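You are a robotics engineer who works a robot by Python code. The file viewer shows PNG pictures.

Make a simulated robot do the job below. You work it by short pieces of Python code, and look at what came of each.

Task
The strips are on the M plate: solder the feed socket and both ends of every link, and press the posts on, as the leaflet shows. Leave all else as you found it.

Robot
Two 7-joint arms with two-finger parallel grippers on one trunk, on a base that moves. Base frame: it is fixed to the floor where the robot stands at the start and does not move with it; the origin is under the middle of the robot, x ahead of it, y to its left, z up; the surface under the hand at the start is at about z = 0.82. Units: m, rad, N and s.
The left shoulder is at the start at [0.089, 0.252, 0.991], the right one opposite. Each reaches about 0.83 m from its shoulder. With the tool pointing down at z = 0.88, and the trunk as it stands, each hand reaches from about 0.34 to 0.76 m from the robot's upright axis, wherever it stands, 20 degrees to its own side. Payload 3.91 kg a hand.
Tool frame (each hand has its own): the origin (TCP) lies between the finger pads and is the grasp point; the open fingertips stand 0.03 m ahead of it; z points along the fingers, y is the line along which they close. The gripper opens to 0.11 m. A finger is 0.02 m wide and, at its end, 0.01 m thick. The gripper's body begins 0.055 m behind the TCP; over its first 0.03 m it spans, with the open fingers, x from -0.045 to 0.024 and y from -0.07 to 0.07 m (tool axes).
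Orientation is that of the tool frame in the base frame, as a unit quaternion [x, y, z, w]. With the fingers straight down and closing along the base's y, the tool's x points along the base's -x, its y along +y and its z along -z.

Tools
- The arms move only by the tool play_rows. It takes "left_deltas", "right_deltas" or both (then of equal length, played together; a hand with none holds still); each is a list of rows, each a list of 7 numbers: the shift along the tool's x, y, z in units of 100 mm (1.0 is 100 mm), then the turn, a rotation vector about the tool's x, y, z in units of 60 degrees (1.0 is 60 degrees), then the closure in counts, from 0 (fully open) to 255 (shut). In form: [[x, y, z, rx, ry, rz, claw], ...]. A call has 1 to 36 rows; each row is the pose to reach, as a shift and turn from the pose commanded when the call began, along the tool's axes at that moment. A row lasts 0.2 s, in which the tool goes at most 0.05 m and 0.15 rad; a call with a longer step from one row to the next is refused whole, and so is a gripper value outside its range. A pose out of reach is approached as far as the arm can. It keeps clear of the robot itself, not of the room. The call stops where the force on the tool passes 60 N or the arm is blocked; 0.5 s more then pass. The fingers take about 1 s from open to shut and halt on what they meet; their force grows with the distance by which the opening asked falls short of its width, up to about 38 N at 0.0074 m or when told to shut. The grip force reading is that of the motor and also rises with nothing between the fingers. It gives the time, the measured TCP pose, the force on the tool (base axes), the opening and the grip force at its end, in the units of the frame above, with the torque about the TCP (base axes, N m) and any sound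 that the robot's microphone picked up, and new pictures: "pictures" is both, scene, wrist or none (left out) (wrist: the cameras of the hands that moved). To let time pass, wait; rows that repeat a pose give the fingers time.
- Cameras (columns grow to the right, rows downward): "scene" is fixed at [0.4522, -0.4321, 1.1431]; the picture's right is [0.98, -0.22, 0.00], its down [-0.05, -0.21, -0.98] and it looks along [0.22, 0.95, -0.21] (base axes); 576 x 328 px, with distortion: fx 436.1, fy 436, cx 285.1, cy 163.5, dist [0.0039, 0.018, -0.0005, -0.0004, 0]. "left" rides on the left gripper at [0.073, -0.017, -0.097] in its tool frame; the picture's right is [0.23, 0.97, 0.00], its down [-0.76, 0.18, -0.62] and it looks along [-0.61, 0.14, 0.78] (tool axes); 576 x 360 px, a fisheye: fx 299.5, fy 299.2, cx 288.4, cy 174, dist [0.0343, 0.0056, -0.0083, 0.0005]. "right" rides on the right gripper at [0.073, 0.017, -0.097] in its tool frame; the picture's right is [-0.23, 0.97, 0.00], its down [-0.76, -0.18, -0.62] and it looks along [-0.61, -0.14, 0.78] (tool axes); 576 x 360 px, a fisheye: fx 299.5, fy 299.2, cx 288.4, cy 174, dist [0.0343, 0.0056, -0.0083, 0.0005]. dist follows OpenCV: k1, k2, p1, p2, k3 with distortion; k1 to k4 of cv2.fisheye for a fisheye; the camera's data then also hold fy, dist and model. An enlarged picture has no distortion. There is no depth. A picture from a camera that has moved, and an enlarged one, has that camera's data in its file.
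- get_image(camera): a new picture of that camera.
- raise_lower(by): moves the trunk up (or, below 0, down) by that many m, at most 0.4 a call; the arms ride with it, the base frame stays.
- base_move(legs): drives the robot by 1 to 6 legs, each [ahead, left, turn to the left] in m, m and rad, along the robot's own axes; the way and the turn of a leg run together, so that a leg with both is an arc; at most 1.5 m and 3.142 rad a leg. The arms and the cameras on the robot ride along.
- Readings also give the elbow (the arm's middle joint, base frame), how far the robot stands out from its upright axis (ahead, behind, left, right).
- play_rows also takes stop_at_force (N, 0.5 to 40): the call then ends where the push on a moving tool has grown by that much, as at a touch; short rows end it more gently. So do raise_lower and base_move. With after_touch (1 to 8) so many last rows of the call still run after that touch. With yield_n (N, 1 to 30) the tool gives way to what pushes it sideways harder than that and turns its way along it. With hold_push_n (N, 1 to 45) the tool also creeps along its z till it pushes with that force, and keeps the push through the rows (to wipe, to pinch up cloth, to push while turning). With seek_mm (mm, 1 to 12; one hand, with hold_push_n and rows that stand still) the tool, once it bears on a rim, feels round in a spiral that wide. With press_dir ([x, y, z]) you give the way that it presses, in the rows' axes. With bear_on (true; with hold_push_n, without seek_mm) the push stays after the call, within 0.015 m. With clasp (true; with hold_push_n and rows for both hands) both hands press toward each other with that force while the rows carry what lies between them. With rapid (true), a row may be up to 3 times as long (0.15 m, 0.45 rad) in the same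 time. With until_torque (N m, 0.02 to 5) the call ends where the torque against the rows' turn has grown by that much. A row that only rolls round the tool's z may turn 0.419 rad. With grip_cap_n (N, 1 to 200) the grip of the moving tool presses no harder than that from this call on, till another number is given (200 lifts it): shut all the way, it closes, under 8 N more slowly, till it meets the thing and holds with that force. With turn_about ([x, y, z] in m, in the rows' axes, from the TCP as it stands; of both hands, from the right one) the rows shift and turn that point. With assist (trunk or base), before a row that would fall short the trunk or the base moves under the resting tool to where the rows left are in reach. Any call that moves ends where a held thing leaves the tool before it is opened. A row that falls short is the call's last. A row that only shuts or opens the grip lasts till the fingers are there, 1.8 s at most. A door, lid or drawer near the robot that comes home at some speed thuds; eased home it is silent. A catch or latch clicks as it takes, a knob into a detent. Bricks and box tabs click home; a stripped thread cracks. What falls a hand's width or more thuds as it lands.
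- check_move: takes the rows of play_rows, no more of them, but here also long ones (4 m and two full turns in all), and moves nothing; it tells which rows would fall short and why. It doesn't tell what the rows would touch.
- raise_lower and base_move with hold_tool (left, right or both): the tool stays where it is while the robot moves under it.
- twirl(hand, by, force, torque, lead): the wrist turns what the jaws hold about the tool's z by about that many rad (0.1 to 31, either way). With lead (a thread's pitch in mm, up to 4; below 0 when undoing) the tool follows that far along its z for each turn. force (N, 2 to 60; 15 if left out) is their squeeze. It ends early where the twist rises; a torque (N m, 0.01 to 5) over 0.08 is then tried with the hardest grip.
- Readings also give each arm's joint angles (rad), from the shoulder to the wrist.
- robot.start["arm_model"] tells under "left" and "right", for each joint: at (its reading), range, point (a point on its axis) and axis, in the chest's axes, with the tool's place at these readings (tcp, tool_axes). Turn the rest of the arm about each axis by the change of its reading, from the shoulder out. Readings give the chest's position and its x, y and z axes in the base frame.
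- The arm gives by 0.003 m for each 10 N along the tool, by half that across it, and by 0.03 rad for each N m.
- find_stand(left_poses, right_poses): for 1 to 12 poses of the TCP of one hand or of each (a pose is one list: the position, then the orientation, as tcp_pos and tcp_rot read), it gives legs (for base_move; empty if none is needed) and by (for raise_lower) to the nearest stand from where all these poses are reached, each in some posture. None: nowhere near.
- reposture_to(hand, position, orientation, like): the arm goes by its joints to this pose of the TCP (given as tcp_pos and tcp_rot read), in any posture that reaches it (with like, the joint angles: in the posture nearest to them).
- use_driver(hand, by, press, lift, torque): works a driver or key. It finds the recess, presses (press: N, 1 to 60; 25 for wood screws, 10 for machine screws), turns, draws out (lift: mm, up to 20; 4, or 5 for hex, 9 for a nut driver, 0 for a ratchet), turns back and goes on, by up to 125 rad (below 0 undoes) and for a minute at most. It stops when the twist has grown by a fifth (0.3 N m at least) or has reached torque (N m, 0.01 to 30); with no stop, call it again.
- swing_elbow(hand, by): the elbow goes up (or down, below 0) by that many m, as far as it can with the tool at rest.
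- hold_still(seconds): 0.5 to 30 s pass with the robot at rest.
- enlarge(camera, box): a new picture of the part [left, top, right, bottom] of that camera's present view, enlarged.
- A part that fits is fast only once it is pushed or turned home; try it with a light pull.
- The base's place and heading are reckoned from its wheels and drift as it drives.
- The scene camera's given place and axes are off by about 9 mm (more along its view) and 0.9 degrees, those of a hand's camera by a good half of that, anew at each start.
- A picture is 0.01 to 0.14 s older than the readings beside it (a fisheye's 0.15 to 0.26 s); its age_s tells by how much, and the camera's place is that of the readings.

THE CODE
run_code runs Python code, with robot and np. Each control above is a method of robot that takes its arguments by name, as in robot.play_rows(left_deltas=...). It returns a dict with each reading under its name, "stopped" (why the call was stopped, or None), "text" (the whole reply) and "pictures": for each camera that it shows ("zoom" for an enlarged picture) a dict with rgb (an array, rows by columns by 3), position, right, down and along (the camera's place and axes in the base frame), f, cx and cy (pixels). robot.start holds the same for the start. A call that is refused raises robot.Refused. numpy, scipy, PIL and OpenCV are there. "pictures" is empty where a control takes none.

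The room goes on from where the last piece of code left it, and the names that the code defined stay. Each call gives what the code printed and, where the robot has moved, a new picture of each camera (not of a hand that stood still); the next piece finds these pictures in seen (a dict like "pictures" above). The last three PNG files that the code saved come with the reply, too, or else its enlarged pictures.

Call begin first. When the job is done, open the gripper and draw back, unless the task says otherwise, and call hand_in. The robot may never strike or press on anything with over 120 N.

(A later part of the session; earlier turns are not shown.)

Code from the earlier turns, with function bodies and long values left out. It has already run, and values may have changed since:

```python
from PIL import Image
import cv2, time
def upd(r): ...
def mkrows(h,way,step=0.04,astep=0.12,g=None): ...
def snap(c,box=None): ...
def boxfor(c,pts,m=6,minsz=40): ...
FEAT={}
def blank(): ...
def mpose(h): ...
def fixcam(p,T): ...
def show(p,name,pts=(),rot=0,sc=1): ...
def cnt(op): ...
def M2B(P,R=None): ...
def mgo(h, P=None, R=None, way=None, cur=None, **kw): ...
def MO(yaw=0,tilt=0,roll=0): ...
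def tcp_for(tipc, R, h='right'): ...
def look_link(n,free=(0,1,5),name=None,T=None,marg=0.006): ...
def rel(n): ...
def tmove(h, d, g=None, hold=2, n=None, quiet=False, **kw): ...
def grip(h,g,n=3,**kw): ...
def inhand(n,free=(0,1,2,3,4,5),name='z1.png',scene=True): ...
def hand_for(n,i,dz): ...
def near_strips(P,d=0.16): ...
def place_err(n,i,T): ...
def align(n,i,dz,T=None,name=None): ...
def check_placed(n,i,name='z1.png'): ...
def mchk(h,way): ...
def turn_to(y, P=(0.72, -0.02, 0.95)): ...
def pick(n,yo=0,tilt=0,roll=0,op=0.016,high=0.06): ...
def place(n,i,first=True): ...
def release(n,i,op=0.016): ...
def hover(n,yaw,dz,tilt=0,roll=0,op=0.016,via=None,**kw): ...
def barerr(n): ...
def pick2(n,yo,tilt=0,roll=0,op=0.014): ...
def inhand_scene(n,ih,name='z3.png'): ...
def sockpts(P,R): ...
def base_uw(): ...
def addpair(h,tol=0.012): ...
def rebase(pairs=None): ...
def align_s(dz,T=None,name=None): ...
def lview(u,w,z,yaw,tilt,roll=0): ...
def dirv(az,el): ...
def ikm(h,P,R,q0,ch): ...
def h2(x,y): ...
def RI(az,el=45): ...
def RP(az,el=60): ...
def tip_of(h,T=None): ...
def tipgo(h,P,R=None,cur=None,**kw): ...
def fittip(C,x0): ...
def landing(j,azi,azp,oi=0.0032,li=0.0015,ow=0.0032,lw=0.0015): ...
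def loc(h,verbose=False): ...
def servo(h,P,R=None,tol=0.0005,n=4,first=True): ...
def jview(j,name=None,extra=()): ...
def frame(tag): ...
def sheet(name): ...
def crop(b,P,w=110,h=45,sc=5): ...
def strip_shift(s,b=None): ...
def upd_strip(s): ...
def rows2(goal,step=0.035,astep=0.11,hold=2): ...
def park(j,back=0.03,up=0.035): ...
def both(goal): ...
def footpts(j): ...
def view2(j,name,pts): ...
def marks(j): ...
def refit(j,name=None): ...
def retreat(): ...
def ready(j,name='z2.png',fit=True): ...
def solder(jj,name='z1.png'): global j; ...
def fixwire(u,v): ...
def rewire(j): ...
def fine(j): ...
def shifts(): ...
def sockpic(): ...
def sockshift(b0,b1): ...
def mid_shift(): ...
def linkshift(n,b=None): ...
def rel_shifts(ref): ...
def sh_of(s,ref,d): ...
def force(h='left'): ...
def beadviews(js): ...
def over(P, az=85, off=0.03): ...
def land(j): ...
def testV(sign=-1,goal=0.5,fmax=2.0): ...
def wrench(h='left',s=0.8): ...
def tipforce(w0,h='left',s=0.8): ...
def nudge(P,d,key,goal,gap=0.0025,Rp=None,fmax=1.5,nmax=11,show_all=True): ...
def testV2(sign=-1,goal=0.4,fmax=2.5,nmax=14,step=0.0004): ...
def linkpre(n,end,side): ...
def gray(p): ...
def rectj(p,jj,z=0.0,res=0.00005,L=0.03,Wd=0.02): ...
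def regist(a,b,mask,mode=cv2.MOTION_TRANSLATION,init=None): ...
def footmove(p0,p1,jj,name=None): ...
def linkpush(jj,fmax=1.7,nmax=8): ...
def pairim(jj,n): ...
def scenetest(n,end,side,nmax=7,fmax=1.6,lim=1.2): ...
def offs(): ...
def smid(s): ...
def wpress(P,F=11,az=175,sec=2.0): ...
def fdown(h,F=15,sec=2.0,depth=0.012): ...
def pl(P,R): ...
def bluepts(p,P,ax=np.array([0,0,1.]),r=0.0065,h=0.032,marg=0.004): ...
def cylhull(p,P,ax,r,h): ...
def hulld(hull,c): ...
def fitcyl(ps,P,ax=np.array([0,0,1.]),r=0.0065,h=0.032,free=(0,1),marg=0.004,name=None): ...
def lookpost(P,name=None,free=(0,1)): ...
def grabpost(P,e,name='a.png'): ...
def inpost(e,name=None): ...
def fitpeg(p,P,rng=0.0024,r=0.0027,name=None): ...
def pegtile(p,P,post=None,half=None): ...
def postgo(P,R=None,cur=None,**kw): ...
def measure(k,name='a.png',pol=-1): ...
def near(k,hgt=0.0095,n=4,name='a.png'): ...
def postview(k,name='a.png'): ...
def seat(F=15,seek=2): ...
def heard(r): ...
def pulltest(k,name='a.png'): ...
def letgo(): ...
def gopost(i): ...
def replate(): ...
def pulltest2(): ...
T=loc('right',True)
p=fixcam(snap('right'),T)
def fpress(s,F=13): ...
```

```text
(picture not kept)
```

```python
for s in (3,2,1,0): fpress(s)
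replate(); blank()
```

```text
3 press [-1.1, -2.8, 12.0] [-0.56, -2.56, 12.01] [] None z 0.8609
2 press [0.0, -1.9, 13.4] [0.28, -2.07, 12.09] [] None z 0.8605
1 press [-1.0, -1.4, 13.2] [-0.51, -2.11, 12.0] [] None z 0.8613
0 press [-0.1, -1.5, 12.8] [0.53, -1.95, 12.24] [] None z 0.8601
   plate moved [0.04 0.1 ] deg -0.00 n 15 max resid 0.24 mm
at 1490 s; pictures: scene, right, b.png
```

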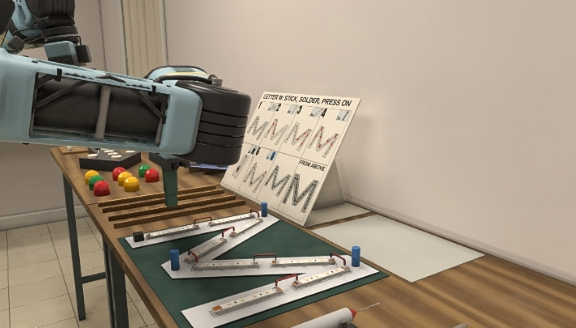

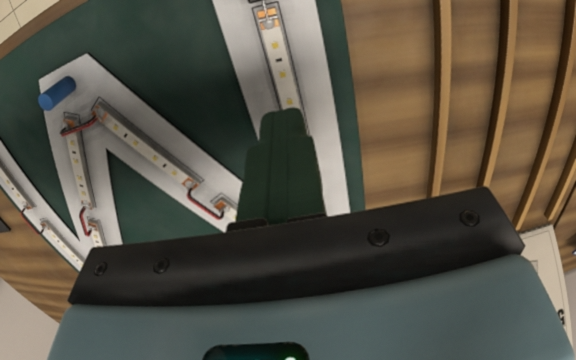

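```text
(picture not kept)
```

```python
mgo('right',way=[(np.array([0.53,0.20,1.0]),MO(0)),(np.array([0.62,0.09,1.10]),MO(0,-12))],g=0,hold=3,quiet=True)
T=loc('right',True); p=fixcam(snap('right',boxfor('right',[np.array([u,w,0.83]) for u in (0.42,0.75) for w in (-0.10,0.29)],2)),T); show(p,'a.png',rot=180,sc=2)
q=snap('scene',[272,160,332,225]); show(q,'c.png',sc=2)
q=snap('scene',[110,185,400,328]); show(q,'d.png',sc=2)
```

```text
locate right 14 d mm/mrad [ 0.4  1.  -0.4 -0.3  2.5 -2.1] rms 0.2 sd [0.49 0.37 0.15]
at 1493 s; pictures: scene, right, a.png, c.png, d.png
```

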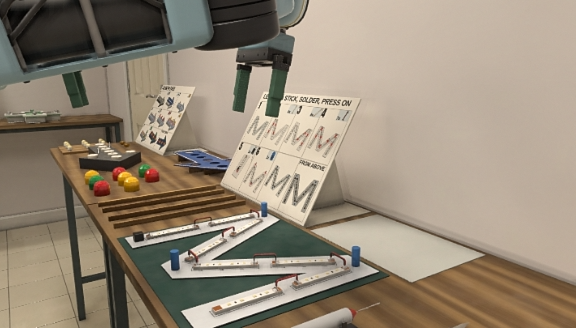

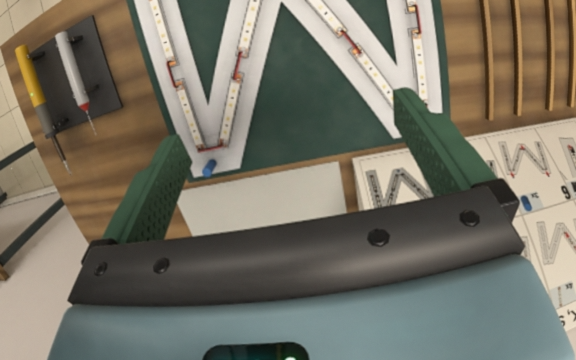

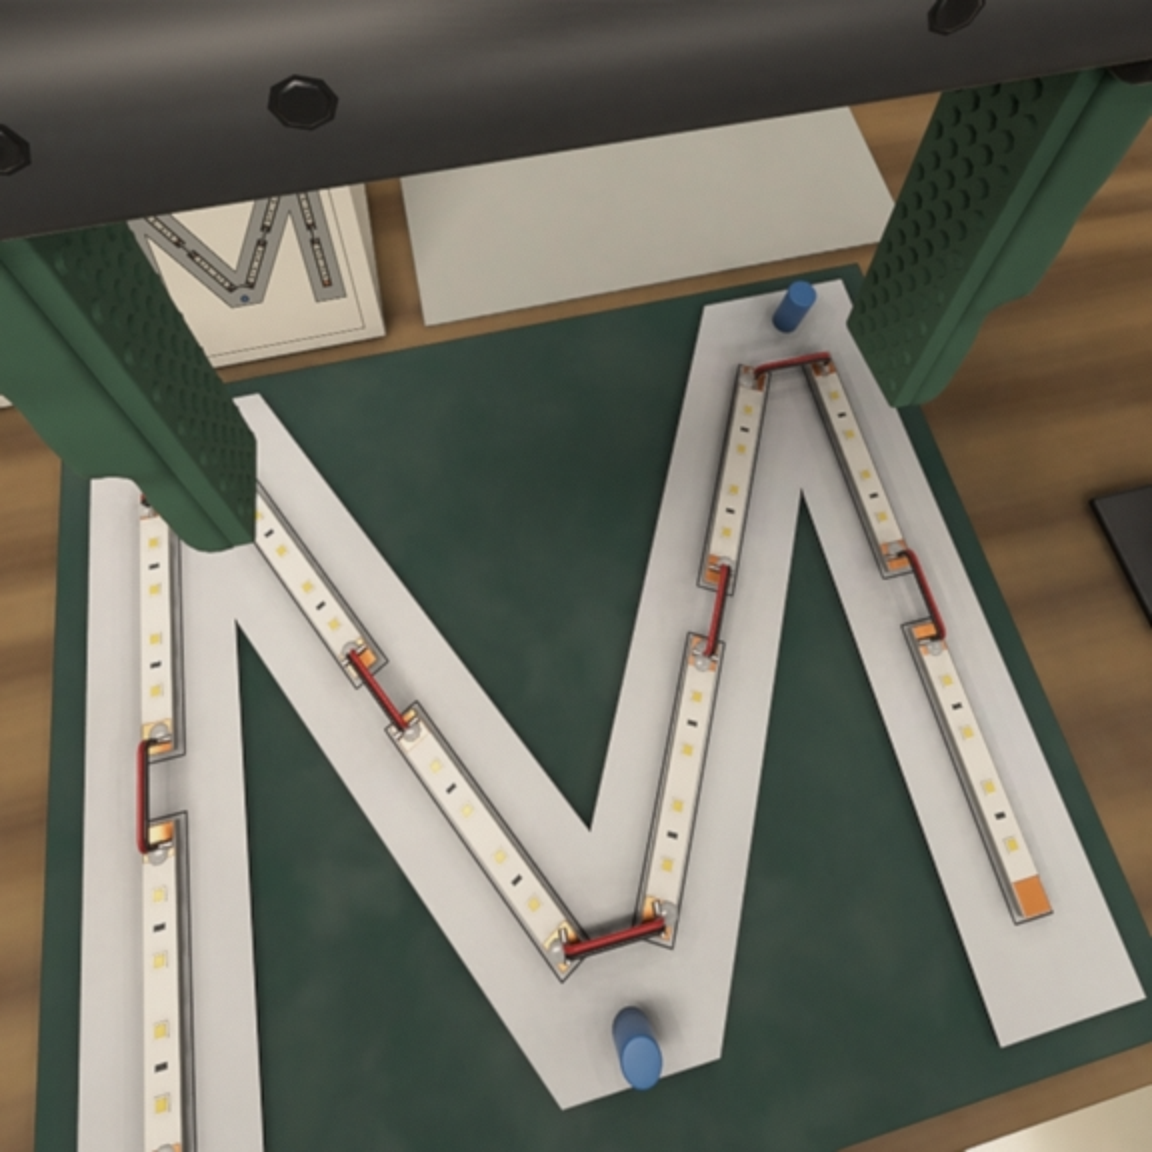

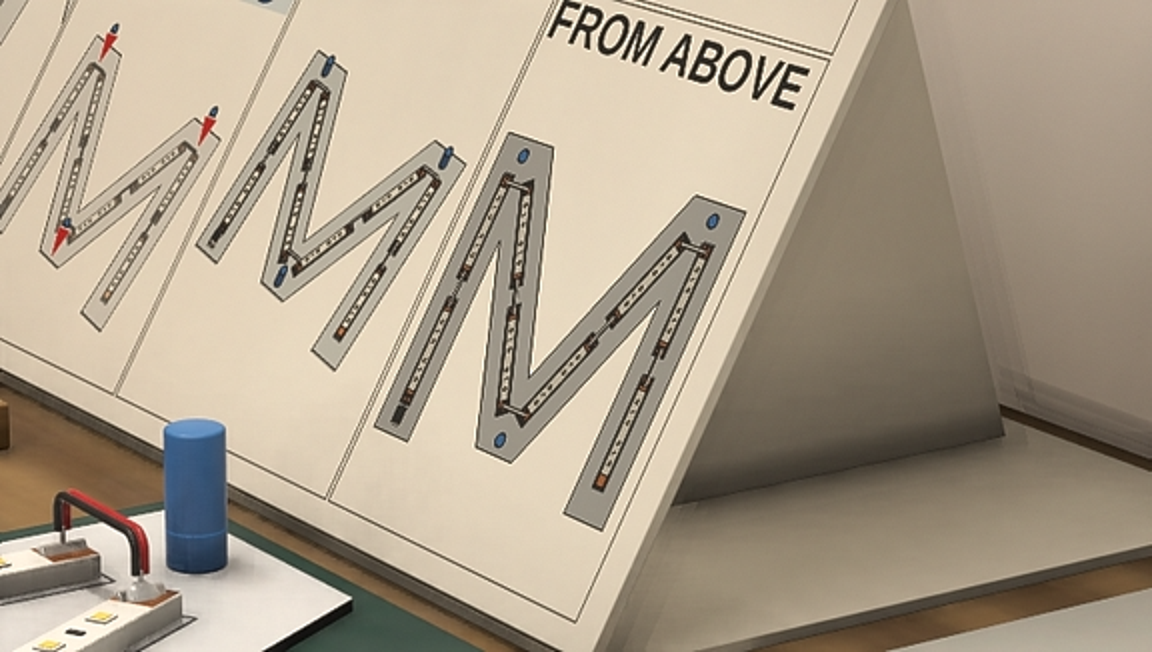

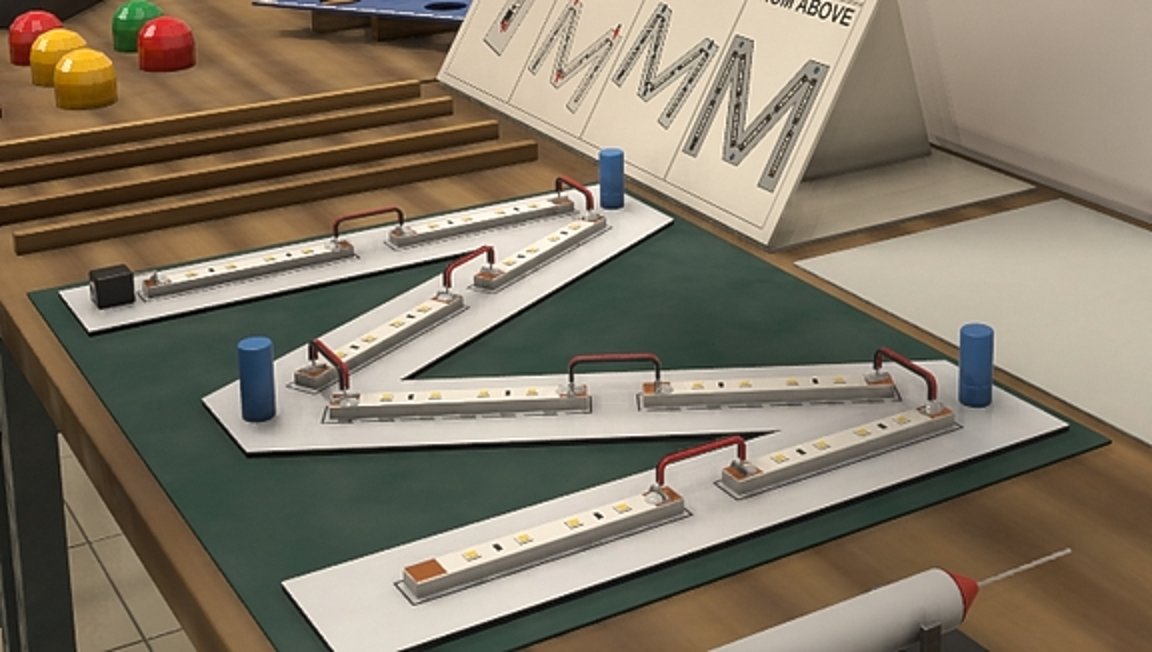

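```python
wy=[(np.array([0.48,0.0,1.14]),MO(0))]; mchk('right',wy); mgo('right',way=wy,g=0,hold=2)
grip('left',0,5)
r=upd(robot.hold_still(seconds=3)); print(heard(r),mpose('left')[0],mpose('right')[0],r['left_opening'],r['right_opening'])
a=np.asarray(robot.start['pictures']['scene']['rgb']).astype(np.uint8); b=np.asarray(robot.get_image(camera='scene')['pictures']['scene']['rgb']).astype(np.uint8)
Image.fromarray(np.vstack([cv2.resize(x,None,fx=2,fy=2,interpolation=cv2.INTER_CUBIC) for x in (a,b)])).save('a.png')
p=snap('right'); show(p,'c.png',sc=2)
```

```text
every row is in reach
right t 1494.4 uwz [0.4782 0.003  1.1396] ytr [ 0.1 -0.1  0.1] F [-0.  -0.6  0.8] open 0.1098 grip 0.0 stop None
left t 1496.3 uwz [0.3945 0.4804 1.1   ] ytr [-19.8   9.8  -0.1] F [-0.1 -0.6  0.2] open 0.1101 grip 0.1 stop None
[] [0.3944 0.4782 1.1   ] [0.4767 0.0005 1.1395] 0.1101 0.1098
at 1499 s; pictures: scene, right, left, a.png, c.png
```

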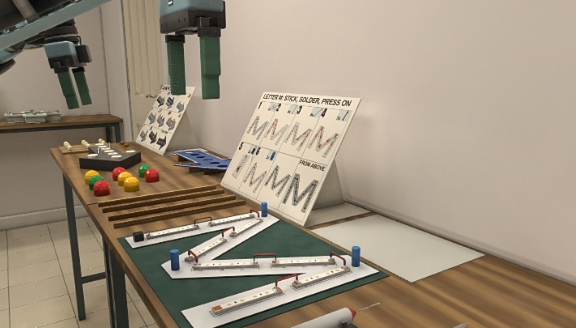

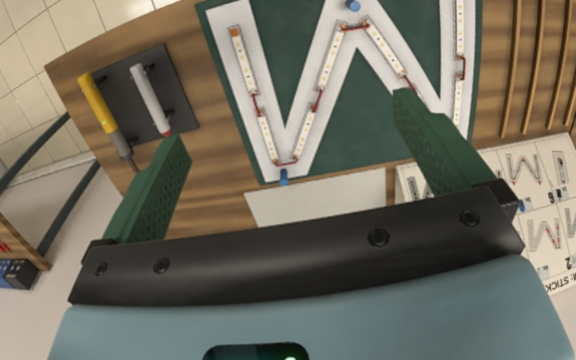

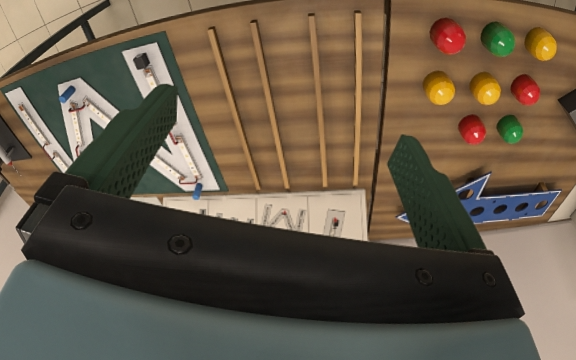

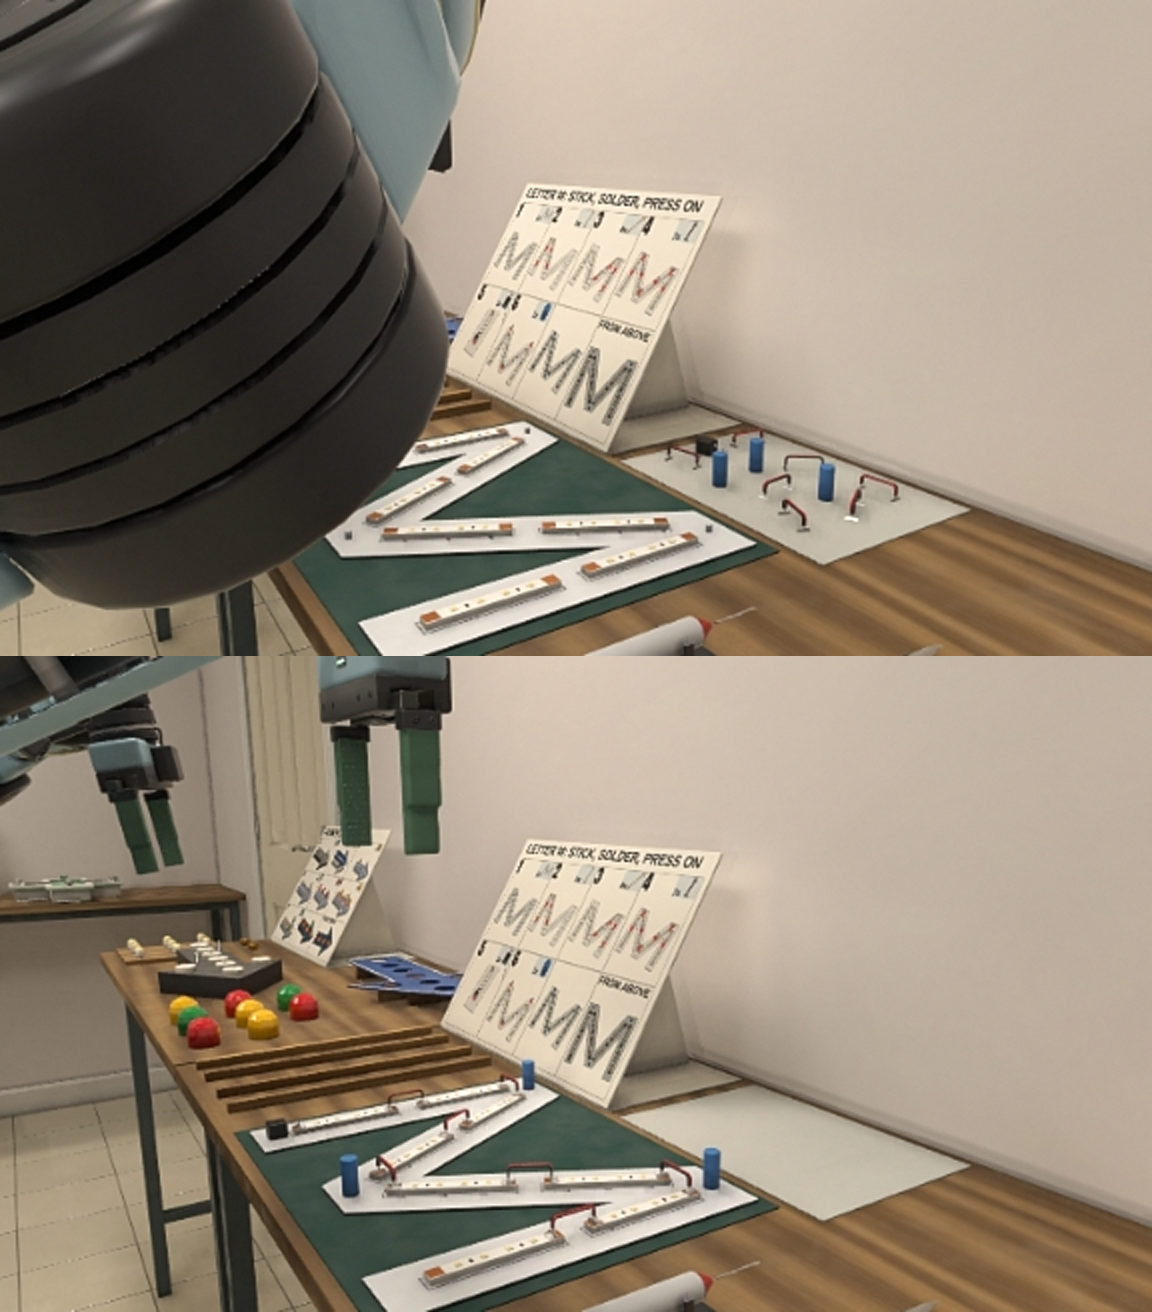

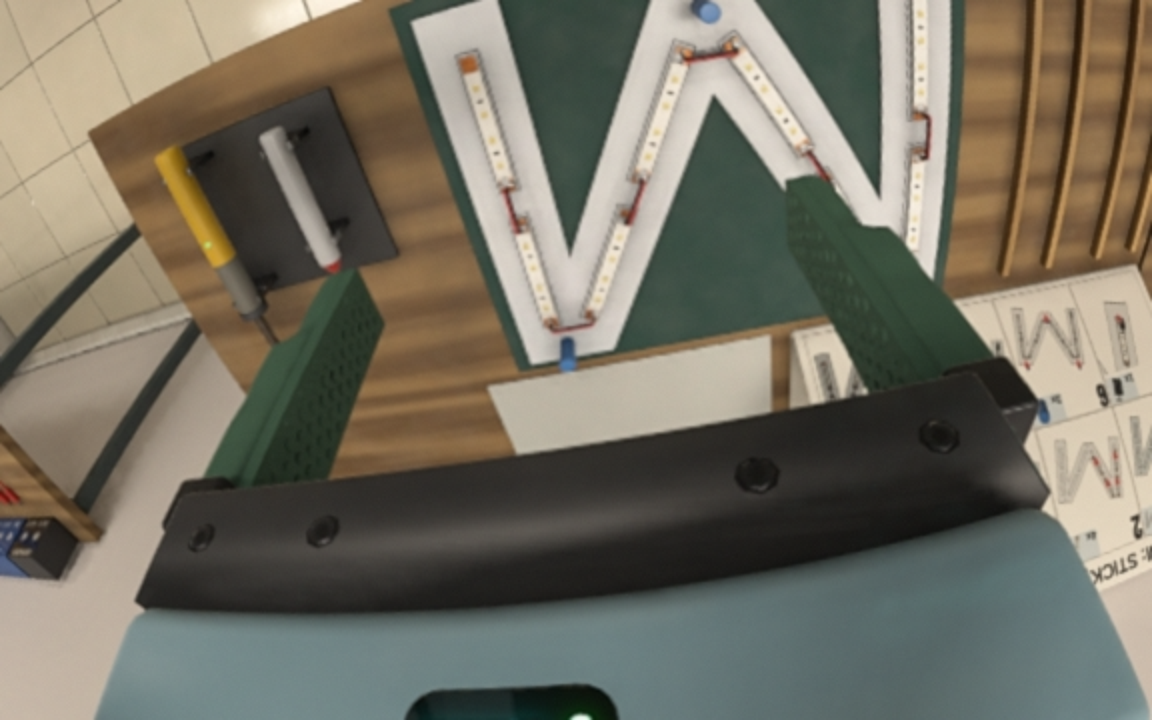

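Request:
hand_in()

```text
Handed in.
```

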